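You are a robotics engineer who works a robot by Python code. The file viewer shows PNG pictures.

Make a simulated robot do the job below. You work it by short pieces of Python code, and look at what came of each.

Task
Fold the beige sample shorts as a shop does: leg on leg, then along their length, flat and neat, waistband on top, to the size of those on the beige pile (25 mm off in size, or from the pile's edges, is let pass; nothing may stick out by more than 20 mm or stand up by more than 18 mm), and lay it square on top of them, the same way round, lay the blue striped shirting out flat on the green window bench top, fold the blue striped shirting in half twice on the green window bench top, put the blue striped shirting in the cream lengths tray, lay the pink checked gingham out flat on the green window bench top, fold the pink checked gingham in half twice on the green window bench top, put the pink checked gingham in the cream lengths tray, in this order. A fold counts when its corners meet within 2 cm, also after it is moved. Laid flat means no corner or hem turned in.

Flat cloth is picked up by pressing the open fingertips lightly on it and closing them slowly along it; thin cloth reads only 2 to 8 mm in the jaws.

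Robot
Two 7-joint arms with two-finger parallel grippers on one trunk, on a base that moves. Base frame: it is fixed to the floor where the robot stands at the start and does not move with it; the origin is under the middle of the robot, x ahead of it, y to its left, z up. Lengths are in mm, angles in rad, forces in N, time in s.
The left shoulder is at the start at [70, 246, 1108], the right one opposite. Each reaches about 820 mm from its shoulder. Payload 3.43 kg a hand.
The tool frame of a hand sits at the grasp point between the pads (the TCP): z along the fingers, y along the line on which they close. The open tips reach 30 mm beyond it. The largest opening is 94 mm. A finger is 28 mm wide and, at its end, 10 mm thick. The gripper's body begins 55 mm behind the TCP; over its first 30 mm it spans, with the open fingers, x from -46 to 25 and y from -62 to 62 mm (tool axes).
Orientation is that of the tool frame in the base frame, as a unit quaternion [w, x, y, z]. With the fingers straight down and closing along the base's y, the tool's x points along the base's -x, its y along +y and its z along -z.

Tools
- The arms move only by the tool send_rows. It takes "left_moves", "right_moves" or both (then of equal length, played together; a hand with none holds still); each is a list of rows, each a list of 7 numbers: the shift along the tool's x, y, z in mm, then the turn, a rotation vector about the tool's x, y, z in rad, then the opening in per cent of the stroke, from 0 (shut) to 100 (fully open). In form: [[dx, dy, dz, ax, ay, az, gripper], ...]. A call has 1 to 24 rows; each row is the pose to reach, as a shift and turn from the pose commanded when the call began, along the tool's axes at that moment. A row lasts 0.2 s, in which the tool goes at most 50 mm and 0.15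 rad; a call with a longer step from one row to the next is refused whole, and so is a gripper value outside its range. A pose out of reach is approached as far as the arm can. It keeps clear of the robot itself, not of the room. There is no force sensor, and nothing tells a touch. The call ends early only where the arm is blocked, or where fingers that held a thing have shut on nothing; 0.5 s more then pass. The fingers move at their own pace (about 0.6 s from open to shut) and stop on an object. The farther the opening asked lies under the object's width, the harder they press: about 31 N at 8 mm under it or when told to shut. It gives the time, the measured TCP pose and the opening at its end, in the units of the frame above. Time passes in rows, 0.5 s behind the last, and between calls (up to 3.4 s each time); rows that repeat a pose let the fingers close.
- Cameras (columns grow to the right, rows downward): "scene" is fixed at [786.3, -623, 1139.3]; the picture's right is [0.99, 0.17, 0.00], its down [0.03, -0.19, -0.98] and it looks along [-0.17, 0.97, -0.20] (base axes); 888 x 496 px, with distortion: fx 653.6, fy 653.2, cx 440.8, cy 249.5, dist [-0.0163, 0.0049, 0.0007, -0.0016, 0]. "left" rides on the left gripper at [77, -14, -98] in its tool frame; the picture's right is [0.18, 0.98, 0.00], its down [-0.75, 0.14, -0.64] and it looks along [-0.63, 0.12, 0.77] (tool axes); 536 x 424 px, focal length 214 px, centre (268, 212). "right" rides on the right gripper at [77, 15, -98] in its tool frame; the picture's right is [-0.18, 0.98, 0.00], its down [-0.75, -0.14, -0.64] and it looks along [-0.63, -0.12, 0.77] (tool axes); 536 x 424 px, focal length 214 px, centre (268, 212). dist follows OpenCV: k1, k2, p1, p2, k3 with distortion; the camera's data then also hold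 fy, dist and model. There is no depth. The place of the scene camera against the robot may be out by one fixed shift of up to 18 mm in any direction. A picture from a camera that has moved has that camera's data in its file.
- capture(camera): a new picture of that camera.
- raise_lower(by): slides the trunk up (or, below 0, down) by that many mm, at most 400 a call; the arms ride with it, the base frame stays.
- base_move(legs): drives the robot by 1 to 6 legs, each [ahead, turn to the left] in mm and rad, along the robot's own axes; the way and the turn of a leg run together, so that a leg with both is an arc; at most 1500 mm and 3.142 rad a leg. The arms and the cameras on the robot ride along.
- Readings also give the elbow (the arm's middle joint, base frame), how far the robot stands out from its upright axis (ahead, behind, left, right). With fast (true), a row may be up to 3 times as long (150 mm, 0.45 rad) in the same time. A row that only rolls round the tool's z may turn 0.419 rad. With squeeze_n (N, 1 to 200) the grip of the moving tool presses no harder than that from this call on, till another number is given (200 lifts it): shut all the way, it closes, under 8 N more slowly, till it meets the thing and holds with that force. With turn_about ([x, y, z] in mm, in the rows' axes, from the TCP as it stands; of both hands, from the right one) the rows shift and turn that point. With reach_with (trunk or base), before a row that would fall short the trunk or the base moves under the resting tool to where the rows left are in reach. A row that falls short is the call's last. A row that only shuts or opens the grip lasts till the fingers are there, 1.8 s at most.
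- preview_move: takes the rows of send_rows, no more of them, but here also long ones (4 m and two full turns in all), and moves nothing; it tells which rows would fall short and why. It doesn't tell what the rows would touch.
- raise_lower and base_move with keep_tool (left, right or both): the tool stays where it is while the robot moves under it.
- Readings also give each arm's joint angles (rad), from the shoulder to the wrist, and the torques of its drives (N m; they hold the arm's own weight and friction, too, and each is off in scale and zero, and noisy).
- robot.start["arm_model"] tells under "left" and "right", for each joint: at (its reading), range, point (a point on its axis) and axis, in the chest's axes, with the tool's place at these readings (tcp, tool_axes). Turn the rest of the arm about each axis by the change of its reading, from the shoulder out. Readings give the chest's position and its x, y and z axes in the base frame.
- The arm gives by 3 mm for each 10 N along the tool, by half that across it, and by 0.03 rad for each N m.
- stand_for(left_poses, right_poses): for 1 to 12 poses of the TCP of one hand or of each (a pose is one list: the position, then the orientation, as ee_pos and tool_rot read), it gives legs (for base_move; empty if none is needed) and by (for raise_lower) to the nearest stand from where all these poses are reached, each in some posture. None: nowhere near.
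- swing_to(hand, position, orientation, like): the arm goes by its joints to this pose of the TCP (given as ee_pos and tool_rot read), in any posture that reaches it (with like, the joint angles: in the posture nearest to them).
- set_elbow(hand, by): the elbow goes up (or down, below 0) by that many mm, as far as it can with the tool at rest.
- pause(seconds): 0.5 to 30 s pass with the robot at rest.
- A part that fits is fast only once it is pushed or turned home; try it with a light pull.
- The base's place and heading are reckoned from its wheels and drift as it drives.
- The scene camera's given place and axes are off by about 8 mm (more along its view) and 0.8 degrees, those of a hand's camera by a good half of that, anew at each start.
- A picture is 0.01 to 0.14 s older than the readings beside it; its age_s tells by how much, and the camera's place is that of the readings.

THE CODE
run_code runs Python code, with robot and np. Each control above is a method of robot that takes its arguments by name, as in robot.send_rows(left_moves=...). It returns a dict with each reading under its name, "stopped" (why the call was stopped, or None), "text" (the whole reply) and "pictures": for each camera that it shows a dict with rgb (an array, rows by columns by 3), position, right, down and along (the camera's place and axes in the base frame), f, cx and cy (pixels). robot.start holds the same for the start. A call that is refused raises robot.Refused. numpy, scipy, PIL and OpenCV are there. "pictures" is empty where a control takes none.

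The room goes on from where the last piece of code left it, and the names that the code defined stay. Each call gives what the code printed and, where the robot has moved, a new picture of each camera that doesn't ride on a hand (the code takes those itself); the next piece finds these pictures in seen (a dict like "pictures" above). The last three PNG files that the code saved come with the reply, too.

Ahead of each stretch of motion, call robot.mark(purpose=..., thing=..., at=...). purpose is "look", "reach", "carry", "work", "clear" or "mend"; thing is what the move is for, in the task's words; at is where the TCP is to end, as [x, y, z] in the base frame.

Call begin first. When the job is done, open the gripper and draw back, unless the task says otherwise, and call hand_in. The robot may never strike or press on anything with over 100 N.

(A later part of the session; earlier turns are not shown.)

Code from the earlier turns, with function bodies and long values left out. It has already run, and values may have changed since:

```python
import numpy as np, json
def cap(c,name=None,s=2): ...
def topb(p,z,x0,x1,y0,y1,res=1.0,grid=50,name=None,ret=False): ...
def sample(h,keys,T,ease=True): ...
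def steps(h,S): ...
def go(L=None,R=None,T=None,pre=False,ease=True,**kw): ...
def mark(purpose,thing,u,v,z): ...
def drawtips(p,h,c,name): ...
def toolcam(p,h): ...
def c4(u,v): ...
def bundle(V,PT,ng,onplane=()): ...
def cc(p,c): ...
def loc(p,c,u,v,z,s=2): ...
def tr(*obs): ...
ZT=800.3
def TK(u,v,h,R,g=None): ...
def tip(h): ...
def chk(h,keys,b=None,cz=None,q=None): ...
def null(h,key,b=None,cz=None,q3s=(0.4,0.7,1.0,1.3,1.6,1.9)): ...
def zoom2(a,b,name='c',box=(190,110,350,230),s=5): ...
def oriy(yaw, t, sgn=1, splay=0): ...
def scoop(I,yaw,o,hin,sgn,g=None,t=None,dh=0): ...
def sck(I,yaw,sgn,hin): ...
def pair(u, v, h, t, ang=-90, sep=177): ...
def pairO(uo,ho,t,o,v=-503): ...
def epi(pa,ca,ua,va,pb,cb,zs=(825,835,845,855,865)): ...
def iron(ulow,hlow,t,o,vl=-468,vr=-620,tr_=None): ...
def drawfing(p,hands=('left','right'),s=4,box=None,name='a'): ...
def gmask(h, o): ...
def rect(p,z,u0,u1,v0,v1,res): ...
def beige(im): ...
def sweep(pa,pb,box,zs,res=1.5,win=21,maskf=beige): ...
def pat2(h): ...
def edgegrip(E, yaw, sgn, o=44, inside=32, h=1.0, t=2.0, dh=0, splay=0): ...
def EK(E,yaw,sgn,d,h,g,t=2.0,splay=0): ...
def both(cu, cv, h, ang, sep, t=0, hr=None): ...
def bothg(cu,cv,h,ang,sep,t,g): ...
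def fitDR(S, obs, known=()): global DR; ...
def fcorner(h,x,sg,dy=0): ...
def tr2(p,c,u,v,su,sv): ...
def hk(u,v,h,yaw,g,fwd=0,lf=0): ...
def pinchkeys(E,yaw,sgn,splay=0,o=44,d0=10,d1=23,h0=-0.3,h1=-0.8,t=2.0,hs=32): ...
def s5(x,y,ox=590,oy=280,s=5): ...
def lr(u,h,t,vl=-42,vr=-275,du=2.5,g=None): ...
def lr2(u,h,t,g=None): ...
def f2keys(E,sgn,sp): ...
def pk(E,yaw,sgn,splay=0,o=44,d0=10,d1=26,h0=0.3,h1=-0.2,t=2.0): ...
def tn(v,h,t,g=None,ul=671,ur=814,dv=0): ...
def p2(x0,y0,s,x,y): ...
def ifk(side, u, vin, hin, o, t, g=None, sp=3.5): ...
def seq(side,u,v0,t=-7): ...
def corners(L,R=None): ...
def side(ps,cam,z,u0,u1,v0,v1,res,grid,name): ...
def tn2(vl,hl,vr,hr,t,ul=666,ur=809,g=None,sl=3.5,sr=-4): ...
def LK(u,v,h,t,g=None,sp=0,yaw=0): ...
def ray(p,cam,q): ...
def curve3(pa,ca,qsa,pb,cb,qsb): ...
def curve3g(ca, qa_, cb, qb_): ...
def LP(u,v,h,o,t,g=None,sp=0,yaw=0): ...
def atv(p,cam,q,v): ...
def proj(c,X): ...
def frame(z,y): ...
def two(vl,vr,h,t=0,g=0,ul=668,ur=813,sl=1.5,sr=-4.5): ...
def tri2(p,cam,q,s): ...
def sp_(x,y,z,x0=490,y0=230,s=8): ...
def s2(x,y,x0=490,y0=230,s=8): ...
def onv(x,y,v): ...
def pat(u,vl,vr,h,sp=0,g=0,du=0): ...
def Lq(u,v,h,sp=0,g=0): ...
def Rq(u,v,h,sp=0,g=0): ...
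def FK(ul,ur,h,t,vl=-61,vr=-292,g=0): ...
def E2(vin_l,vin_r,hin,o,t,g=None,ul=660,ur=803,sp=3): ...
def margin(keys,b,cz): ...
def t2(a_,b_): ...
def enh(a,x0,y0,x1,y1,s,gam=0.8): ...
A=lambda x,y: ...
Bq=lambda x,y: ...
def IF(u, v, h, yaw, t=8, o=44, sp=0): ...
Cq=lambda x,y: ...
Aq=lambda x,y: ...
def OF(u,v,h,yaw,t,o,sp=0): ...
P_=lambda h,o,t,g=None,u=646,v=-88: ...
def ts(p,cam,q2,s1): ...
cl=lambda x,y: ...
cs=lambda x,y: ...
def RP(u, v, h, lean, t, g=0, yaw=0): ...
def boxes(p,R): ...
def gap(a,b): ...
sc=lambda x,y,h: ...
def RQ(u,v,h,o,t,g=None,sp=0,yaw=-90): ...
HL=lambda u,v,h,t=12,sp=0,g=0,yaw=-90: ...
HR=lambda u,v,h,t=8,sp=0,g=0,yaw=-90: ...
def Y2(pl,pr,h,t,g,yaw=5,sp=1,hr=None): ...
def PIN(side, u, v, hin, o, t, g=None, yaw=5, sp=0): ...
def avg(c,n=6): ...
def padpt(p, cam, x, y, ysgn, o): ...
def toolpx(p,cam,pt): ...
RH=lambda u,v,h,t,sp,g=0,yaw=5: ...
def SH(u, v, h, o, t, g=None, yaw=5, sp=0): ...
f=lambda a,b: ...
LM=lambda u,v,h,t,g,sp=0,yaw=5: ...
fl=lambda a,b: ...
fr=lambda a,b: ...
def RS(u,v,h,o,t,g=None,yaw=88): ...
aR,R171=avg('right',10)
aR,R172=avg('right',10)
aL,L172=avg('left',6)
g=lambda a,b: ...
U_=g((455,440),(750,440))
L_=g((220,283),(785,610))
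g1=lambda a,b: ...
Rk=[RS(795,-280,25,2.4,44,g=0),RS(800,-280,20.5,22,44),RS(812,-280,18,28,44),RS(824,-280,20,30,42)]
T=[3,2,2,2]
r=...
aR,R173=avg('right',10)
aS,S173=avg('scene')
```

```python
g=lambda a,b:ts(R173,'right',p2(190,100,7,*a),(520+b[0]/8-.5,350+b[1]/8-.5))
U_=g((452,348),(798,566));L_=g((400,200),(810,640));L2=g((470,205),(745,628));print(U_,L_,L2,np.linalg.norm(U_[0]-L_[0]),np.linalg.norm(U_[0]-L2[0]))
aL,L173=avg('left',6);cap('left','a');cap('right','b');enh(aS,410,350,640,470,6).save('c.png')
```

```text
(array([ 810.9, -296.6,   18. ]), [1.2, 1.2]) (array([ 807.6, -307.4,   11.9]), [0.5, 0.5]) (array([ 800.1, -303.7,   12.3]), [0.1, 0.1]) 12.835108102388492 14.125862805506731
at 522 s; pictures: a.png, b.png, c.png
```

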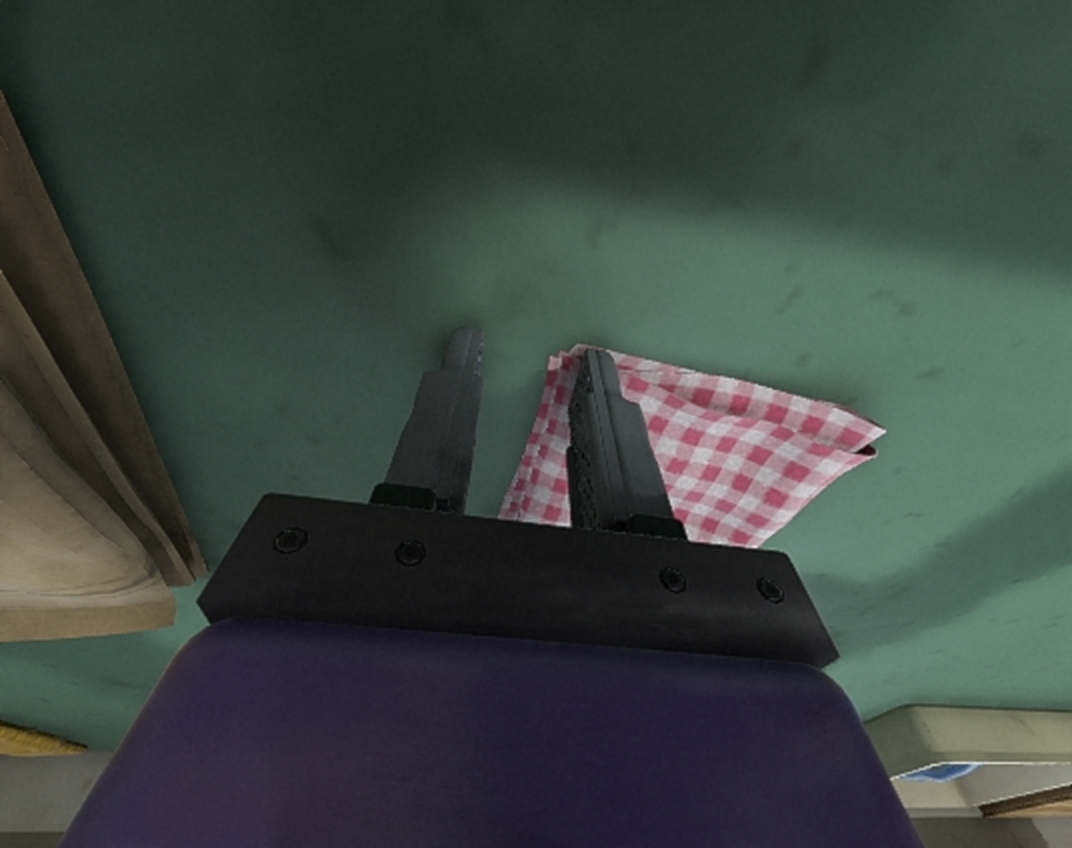

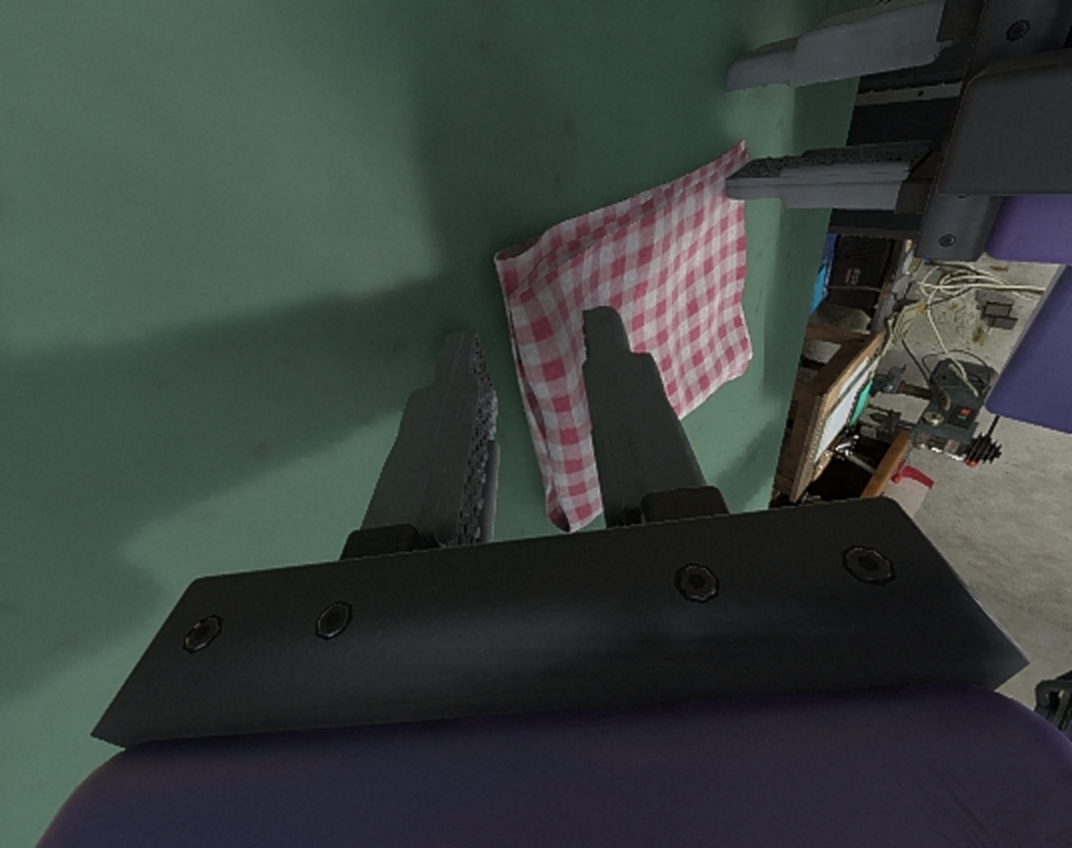

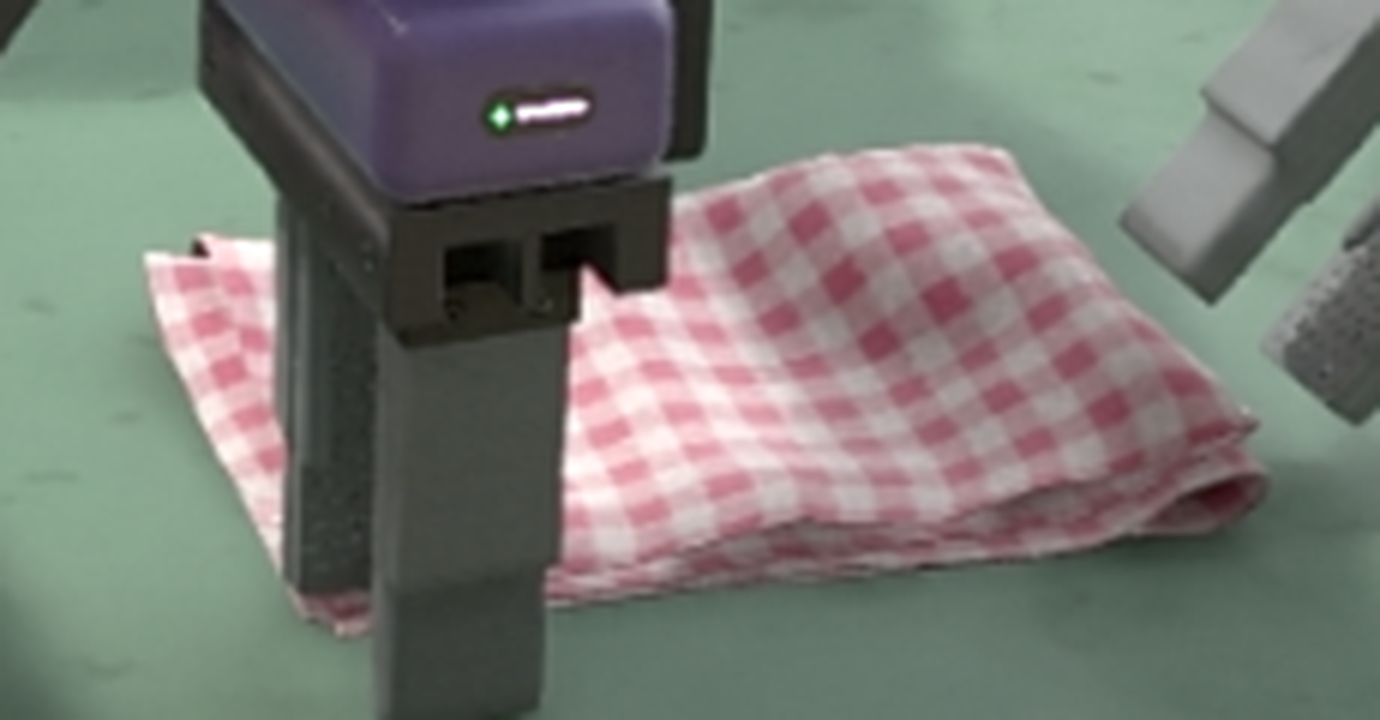

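```python
Lk=[LP(641,-288,24,36,2,yaw=3.5),PIN('L',680,-262,52,46,2,yaw=0),PIN('L',722,-208,50,54,4,yaw=-4)]
Rk=[RS(830,-290,45,32,38),RS(815,-360,105,40,24),RS(790,-440,140,40,10)]
T=[2,3,3]
print([gap(a,b) for a,b in zip(Lk,Rk)],steps('right',sample('right',Rk,T)),steps('left',sample('left',Lk,T)))
r=go(Lk,Rk,T,pre=True)
if 'short' not in r['text']:
    mark('reach','pink checked gingham',724,-179,ZT+78)
    r=go(Lk,Rk,T);print(r['stopped'],tip('left'),tip('right'))
aL,L174=avg('left',8);aS,S174=avg('scene');aR,R174=avg('right',6)
enh(aL,40,20,360,270,4).save('a.png');enh(aS,410,350,640,470,6).save('b.png');cap('right','c')
```

```text
[128, 81, 161] (np.float64(36.661120087141406), 0.09230852488325583) (np.float64(34.221219272017095), 0.038381422167725374)
rows 8 {'left': [34.221, 0.038], 'right': [36.661, 0.092]}
every row is in reach
rows 8 {'left': [34.221, 0.038], 'right': [36.661, 0.092]}
t 524.1 stopped None base [ 301.1 -192.6    4.7] chest z 1104.3
left [ 724.5 -178.3  877.7] err [ 0.5  0.8 -0.6] rot err [ 0.   0.  -0.1] open 54.3 q [1.51, 0.36, 1.53, 1.79, -1.08, -1.76, 1.82] elbow [ 624.  155. 1085.]
right [ 776.4 -438.8  972.8] err [ 0.9  0.7 -0.5] rot err [ 0.1 -0.1 -0. ] open 40.0 q [2.45, 0.92, 0.66, 1.87, -0.48, -1.72, -0.3] elbow [ 549. -641. 1235.]
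None [ 724.3 -180.3   47.5] [ 771.3 -438.5  142.9]
at 524 s; pictures: scene, a.png, b.png, c.png
```

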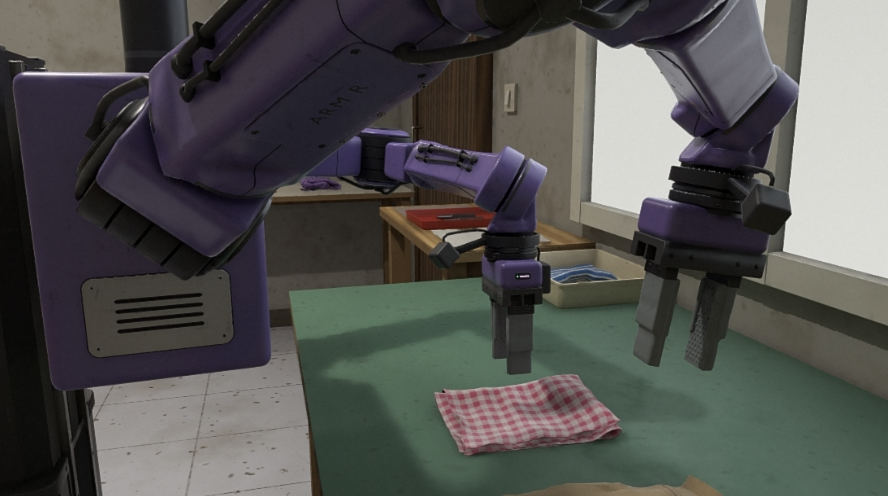

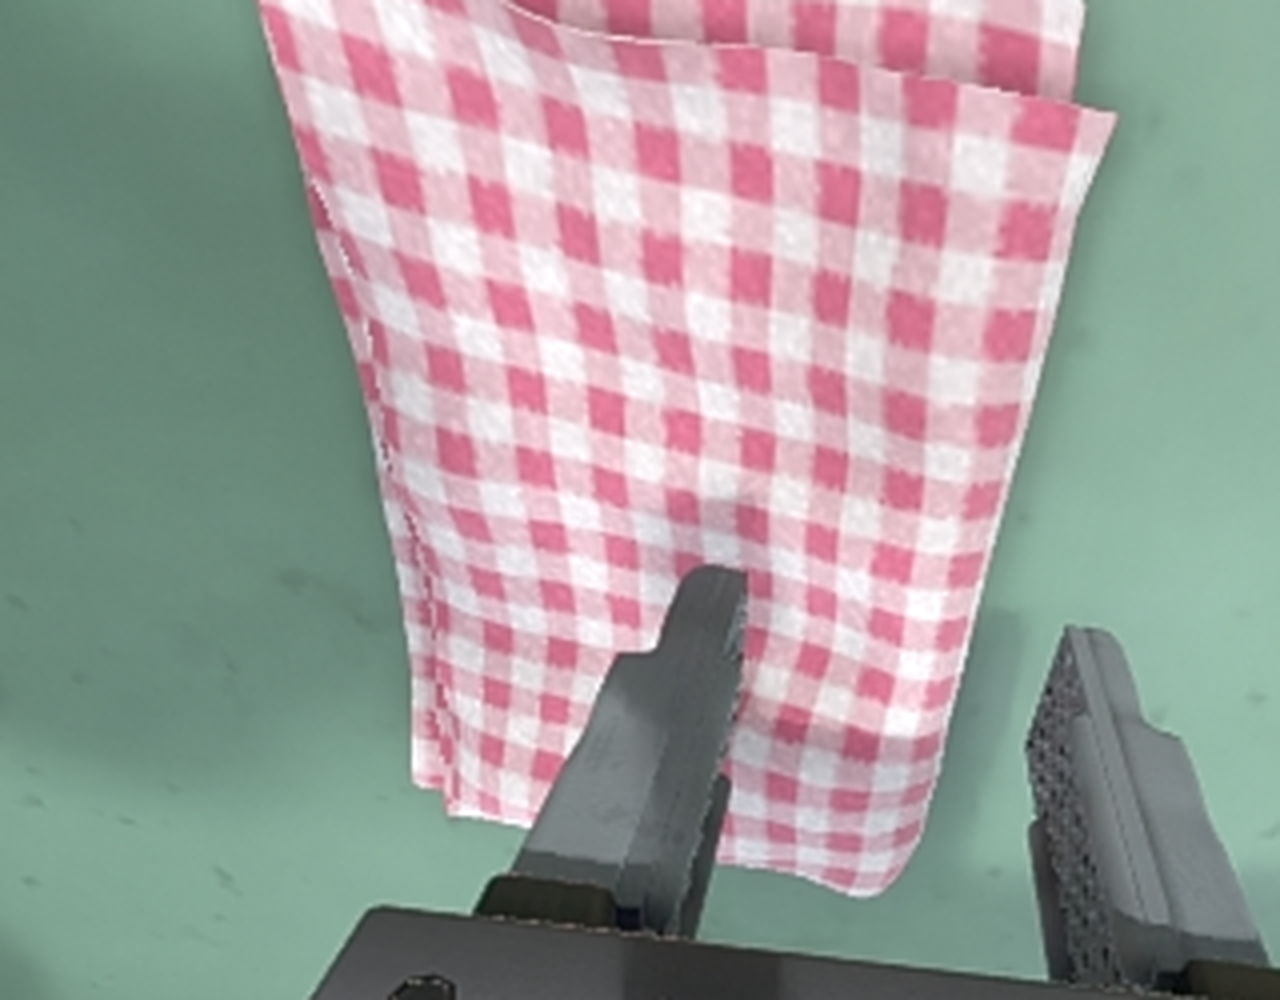

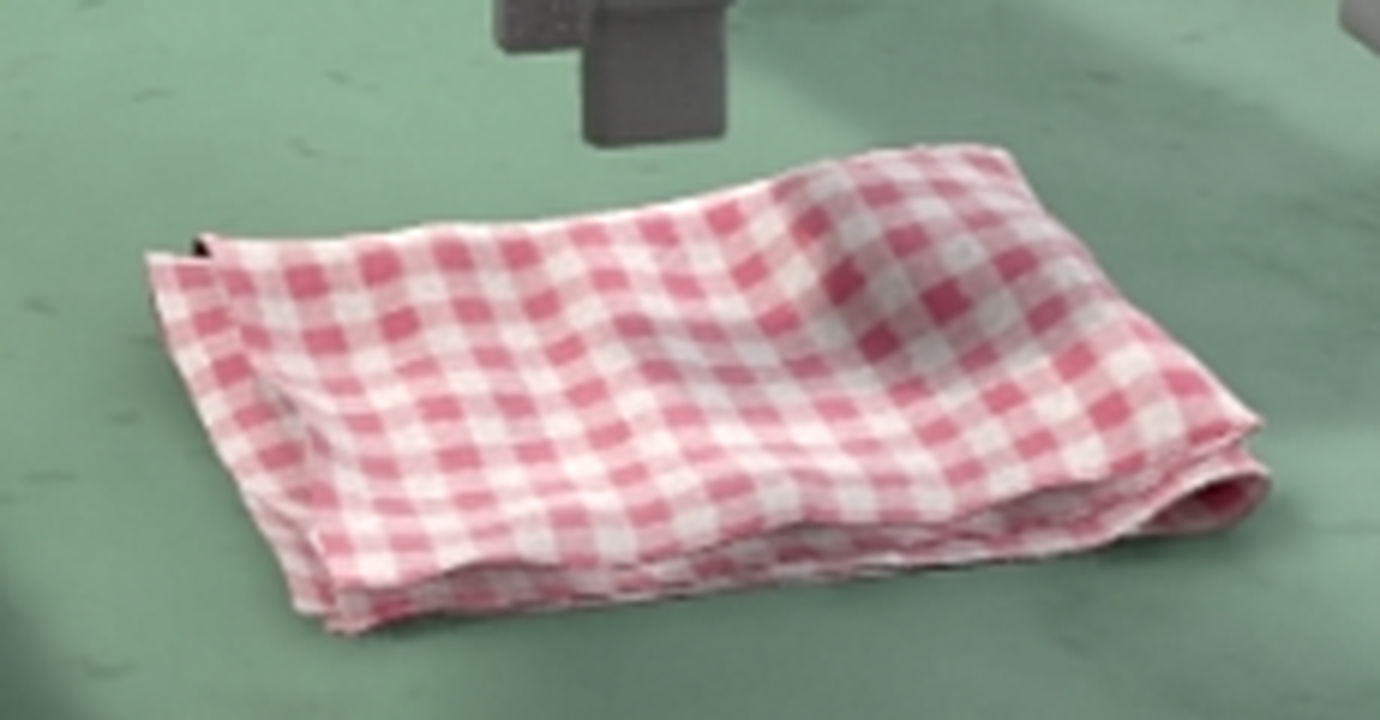

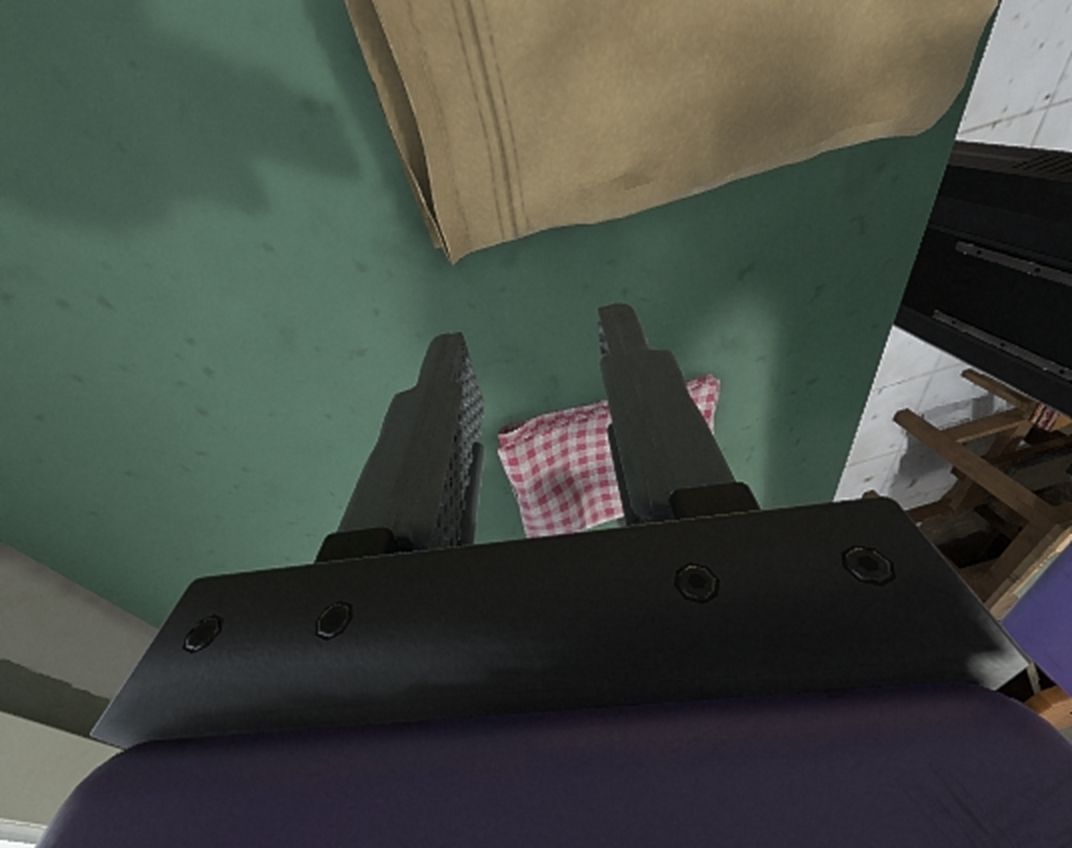

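```python
aL,L174=avg('left',12);aS,S174=avg('scene',12)
enh(aL,80,0,180,60,12).save('a.png');enh(aS,445,425,495,465,22).save('b.png')
fl=lambda a,b:ts(L174,'left',p2(40,20,4,*a),(410+b[0]/6-.5,350+b[1]/6-.5))
print('outer apex hem',fl((1115,115),(200,238)))
for a,b in [((1045,125),(235,285)),((1027,232),(305,280)),((1010,335),(380,268)),((995,425),(452,255)),((982,500),(517,253)),((965,567),(587,237)),((955,632),(657,232)),((938,690),(722,217))]: print(fl(a,b))
for a in [(1075,240),(1040,380),(1010,490),(983,575),(963,650),(945,730),(930,810)]:
    print([tuple(float(x) for x in loc(L174,'left',*p2(40,20,4,*a),ZT+h)[:2]) for h in(8,14)])
topb(cc(L174,'left'),ZT+10,600,840,-330,-140,0.25,20,'c')
```

```text
outer apex hem (array([ 643.1, -159.4,   16.1]), [0.0, 0.0])
(array([ 646.8, -169.3,    9.4]), [1.2, 1.2])
(array([ 661.7, -169.2,    8.6]), [1.4, 1.4])
(array([ 677.8, -169.2,    9.2]), [1.7, 1.7])
(array([ 693.6, -169.1,   10. ]), [1.8, 1.8])
(array([ 708.6, -168.9,    8.6]), [1.4, 1.4])
(array([ 723.3, -170.2,   10.7]), [1.9, 1.9])
(array([ 739.6, -170. ,    9.8]), [1.7, 1.7])
(array([ 753.8, -171.7,   12.3]), [1.5, 1.5])
[(660.5, -160.7), (659.7, -161.3)]
[(683.2, -161.9), (681.7, -162.5)]
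[(704.5, -163.5), (702.3, -164.1)]
[(723.8, -165.8), (720.9, -166.3)]
[(743.1, -167.2), (739.4, -167.6)]
[(766.5, -168.2), (762.0, -168.5)]
[(793.5, -168.4), (788.1, -168.8)]
at 524 s; pictures: a.png, b.png, c.png
```

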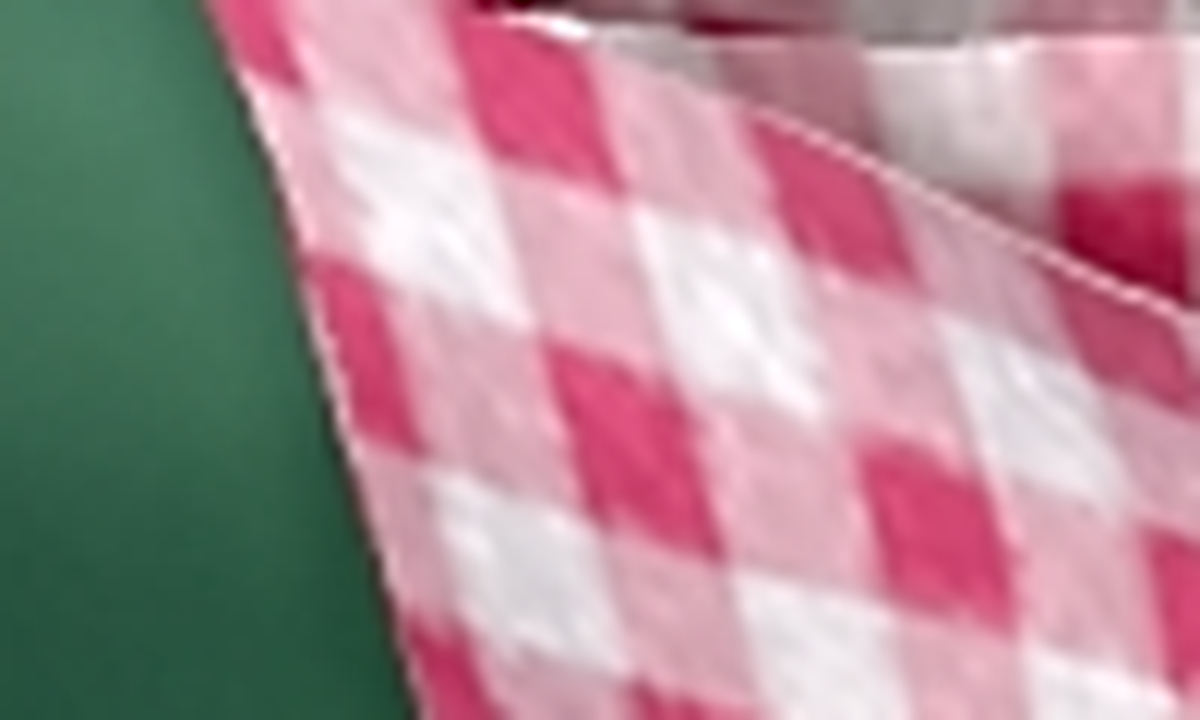

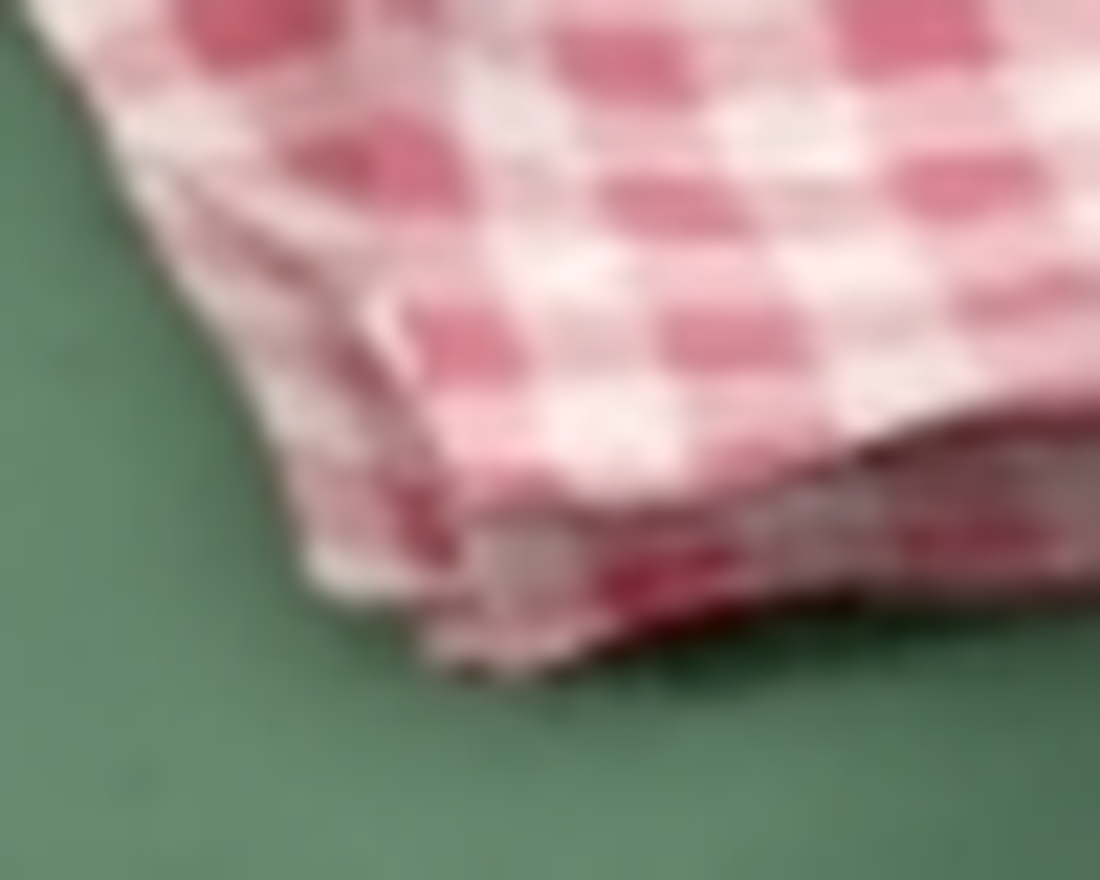

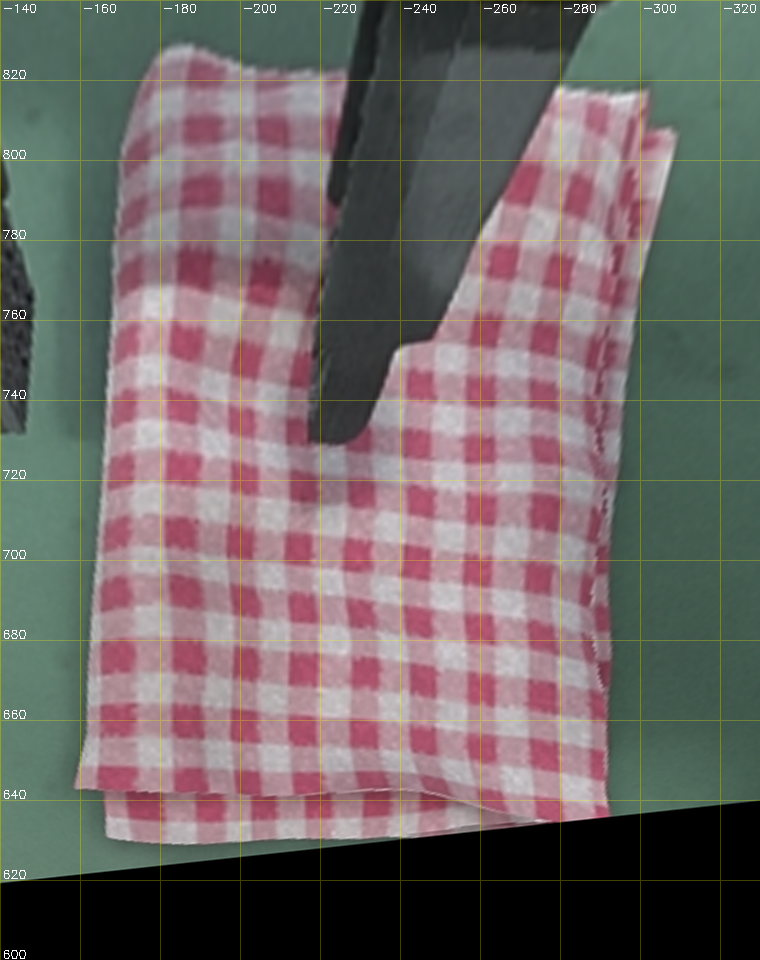

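```python
for a,b in [((930,103),(235,285)),((922,213),(305,280)),((910,320),(380,268)),((905,413),(452,255)),((900,490),(517,253)),((890,563),(587,237)),((887,627),(657,232)),((875,685),(722,217)),((828,467),(540,305)),((822,540),(607,280)),((818,603),(690,287)),((757,448),(563,348)),((752,522),(632,325)),((683,432),(588,393))]: print(fl(a,b))
print('NL',ts(L174,'left',(2*(80+190/12),2*(0-25/12)),(445+455/22-.5,425+505/22-.5)))
```

```text
(array([ 644.2, -186.8,   17.4]), [0.7, 0.7])
(array([ 658.6, -186.5,   16.6]), [0.3, 0.3])
(array([ 674.2, -186.6,   17.4]), [0.1, 0.1])
(array([ 689.6, -185.8,   18. ]), [0.2, 0.2])
(array([ 704.3, -185.3,   16.6]), [0.0, 0.0])
(array([ 719.2, -185.6,   18.4]), [0.3, 0.3])
(array([ 734.8, -184.9,   17.3]), [0.4, 0.4])
(array([ 748.7, -186.1,   19.5]), [0.5, 0.5])
(array([ 703.9, -200.1,   11.5]), [0.2, 0.2])
(array([ 718.1, -200.1,   15.2]), [0.5, 0.5])
(array([ 735.4, -200.9,   11.5]), [1.1, 1.1])
(array([ 703.4, -214.9,    8.7]), [0.4, 0.4])
(array([ 717.8, -215.3,   12. ]), [0.5, 0.5])
(array([ 703.1, -230.4,    6.2]), [0.4, 0.4])
NL (array([ 634. , -294. ,    7.8]), [1.2, 1.2])
at 524 s; pictures: none, as the robot has not moved
```

```python
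PM=(724,-189)
P_=lambda h,o,t,g=None,dv=0:PIN('L',PM[0],PM[1]+dv,h,o,t,g,yaw=-4)
Lk=[P_(24,44,3.5,dv=-1),P_(8,40,4),P_(2.8,36,4),P_(2.8,26,5),P_(2.8,18,6)]
T=[2,2,2,2,2]
r=go(Lk,None,T,pre=True)
if 'short' not in r['text']:
    mark('reach','pink checked gingham',724,-177,ZT+32)
    r=go(Lk,None,T);print(r['stopped'],tip('left'))
aL,L175=avg('left',8);aS,S175=avg('scene')
enh(aL,60,40,340,270,4).save('a.png');enh(aS,410,350,640,470,6).save('b.png');enh(aL,220,110,320,230,9).save('c.png')
```

```text
rows 10 {'left': [14.36, 0.011]}
every row is in reach
rows 10 {'left': [14.36, 0.011]}
t 526.7 stopped None base [ 301.1 -192.5    4.7] chest z 1104.1
left [ 725.7 -176.1  832.9] err [0.8 0.8 0.9] rot err [-0.   0.1 -0.3] open 17.3 q [1.4, 0.38, 1.52, 1.77, -1.22, -1.67, 1.75] elbow [ 618.  159. 1054.]
right [ 776.  -438.9  973. ] err [ 0.5  0.6 -0.3] rot err [ 0.1  0.1 -0.2] open 40.0 q [2.45, 0.92, 0.66, 1.86, -0.48, -1.72, -0.3] elbow [ 550. -640. 1235.]
None [ 725.4 -179.3    2.8]
at 527 s; pictures: scene, a.png, b.png, c.png
```

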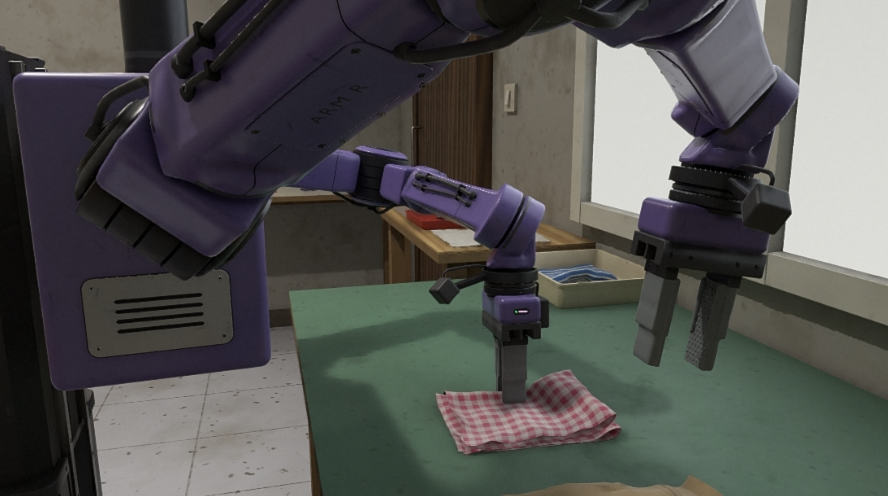

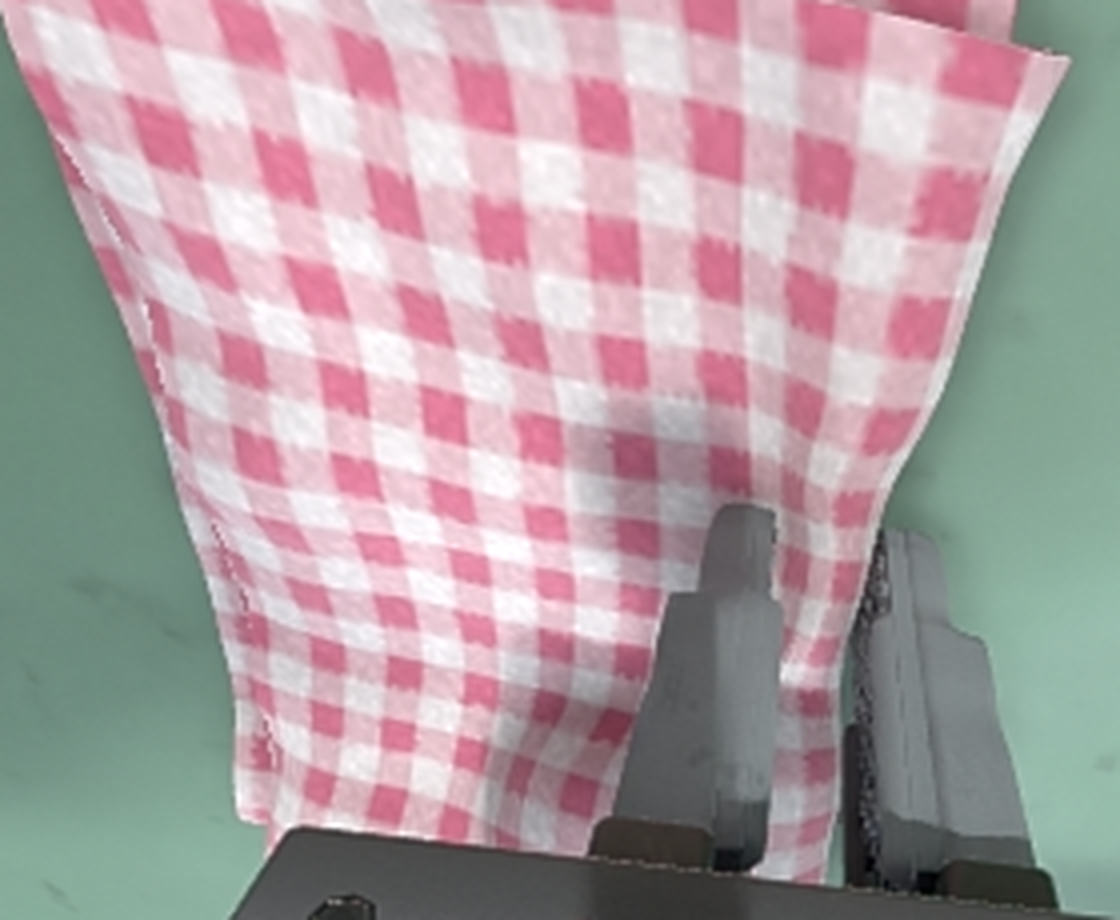

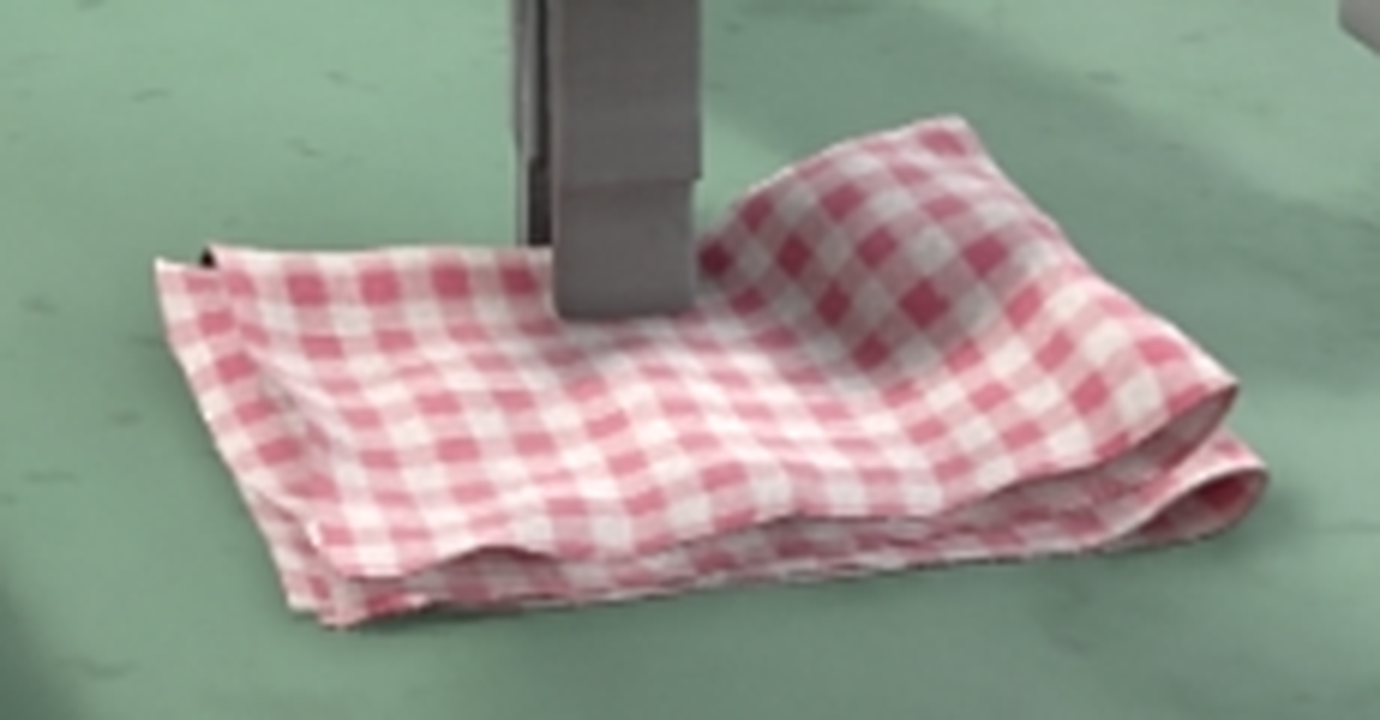

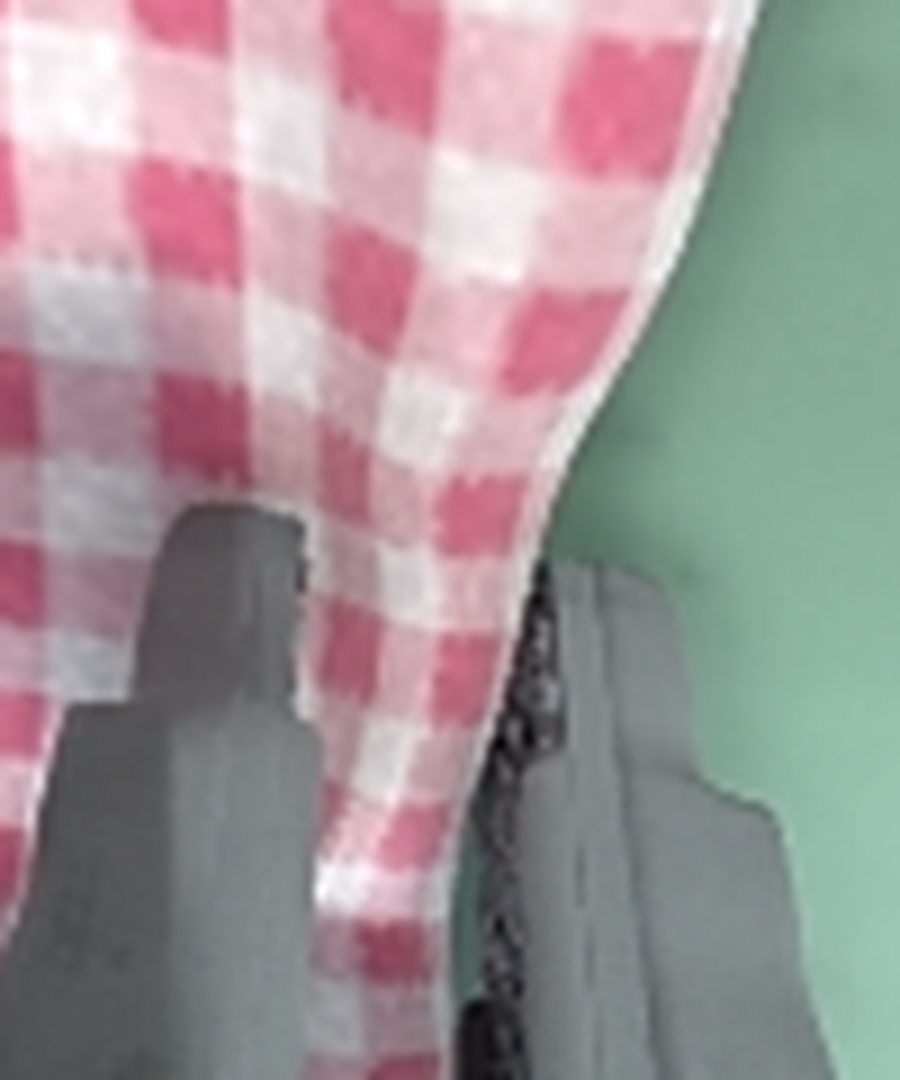

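```python
fl=lambda a,b:ts(L175,'left',p2(220,110,9,*a),(410+b[0]/6-.5,350+b[1]/6-.5))
for a,b in [((480,515),(520,278)),((565,342),(450,280)),((630,108),(380,287)),((345,475),(520,278)),((372,290),(450,280)),((385,60),(380,287))]: print(a,b,fl(a,b))
for a in[(530,570),(500,700),(470,810),(450,900)]: print(padpt(L175,'left',220+a[0]/9-.5+2,110+a[1]/9-.5,1,17.3))
aS,S175=avg('scene',16);enh(aS,480,375,545,415,20).save('a.png')
```

```text
(480, 515) (520, 278) (array([ 707.9, -175.6,    6.2]), [0.4, 0.4])
(565, 342) (450, 280) (array([ 694.1, -171.5,    5.8]), [0.2, 0.2])
(630, 108) (380, 287) (array([ 678.8, -169.9,    5.2]), [0.6, 0.6])
(345, 475) (520, 278) (array([ 704.3, -185.4,   10.8]), [0.6, 0.6])
(372, 290) (450, 280) (array([ 689.9, -184.5,   11.9]), [0.1, 0.1])
(385, 60) (380, 287) (array([ 675.1, -184.8,   12.5]), [0.4, 0.4])
[11.6  8.6 32.1]
[ 0.4  8.6 30.6]
[-11.6   8.6  31.5]
[-20.4   8.6  30. ]
at 527 s; pictures: a.png
```

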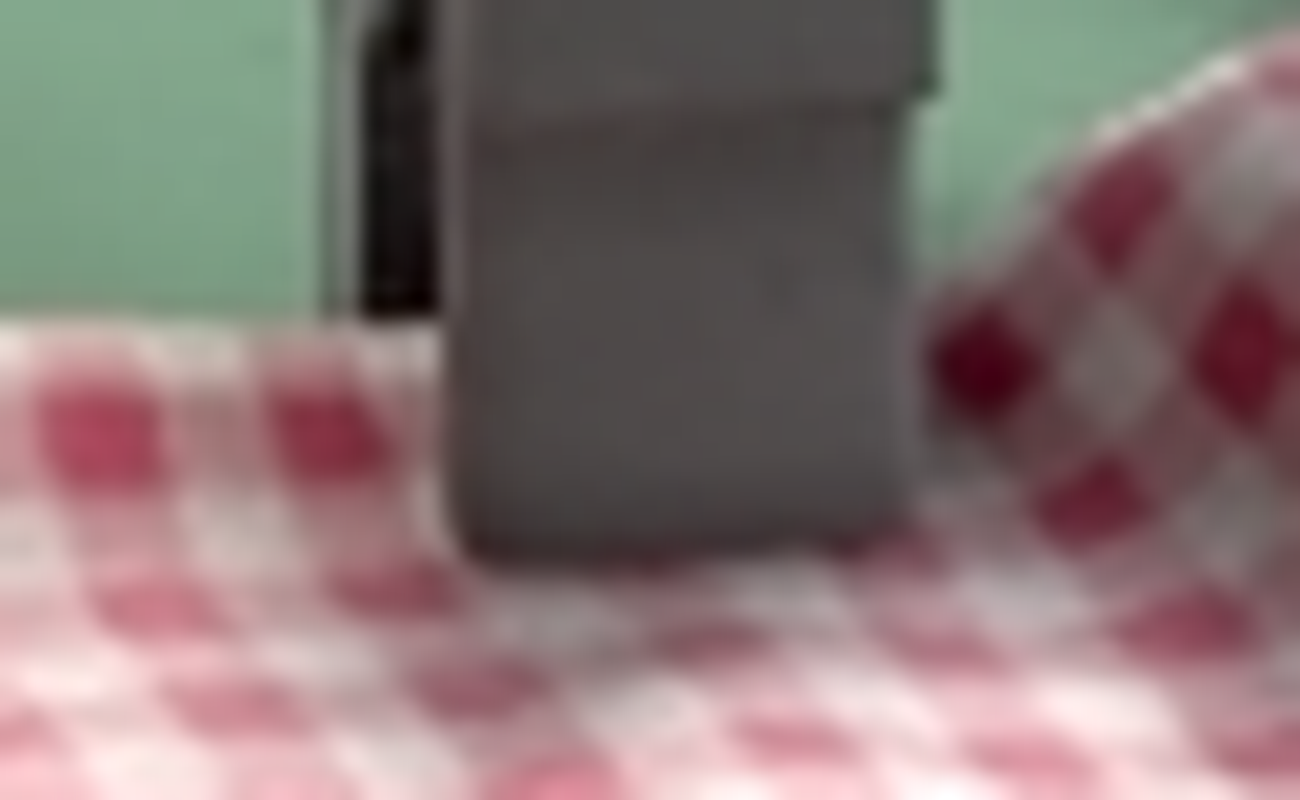

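```python
PM=(724,-197)
Lk=[P_(8,32,6,dv=5),P_(8,38,5,dv=0),P_(2.2,38,3.3),P_(2.2,28,4.3),P_(2.2,20,6)]
T=[2,1,2,3,3]
r=go(Lk,None,T,pre=True)
if 'short' not in r['text']:
    mark('reach','pink checked gingham',724,-184,ZT+32)
    r=go(Lk,None,T);print(r['stopped'],tip('left'))
aL,L176=avg('left',8);aS,S176=avg('scene',10)
enh(aL,60,40,340,270,4).save('a.png');enh(aS,410,350,640,470,6).save('b.png');enh(aL,220,110,320,230,9).save('c.png')
```

```text
rows 11 {'left': [3.413, 0.017]}
every row is in reach
rows 11 {'left': [3.413, 0.017]}
t 529.3 stopped None base [ 301.1 -192.5    4.7] chest z 1104.0
left [ 725.4 -183.4  832.6] err [0.4 0.6 1.3] rot err [ 0.3 -0.   0.2] open 20.5 q [1.41, 0.35, 1.5, 1.76, -1.21, -1.66, 1.77] elbow [ 621.  153. 1057.]
right [ 775.9 -439.4  972.9] err [ 0.4  0.1 -0.4] rot err [ 0.1  0.1 -0.2] open 40.0 q [2.45, 0.92, 0.66, 1.87, -0.48, -1.72, -0.3] elbow [ 550. -640. 1235.]
None [ 725.2 -186.3    2.4]
at 529 s; pictures: scene, a.png, b.png, c.png
```

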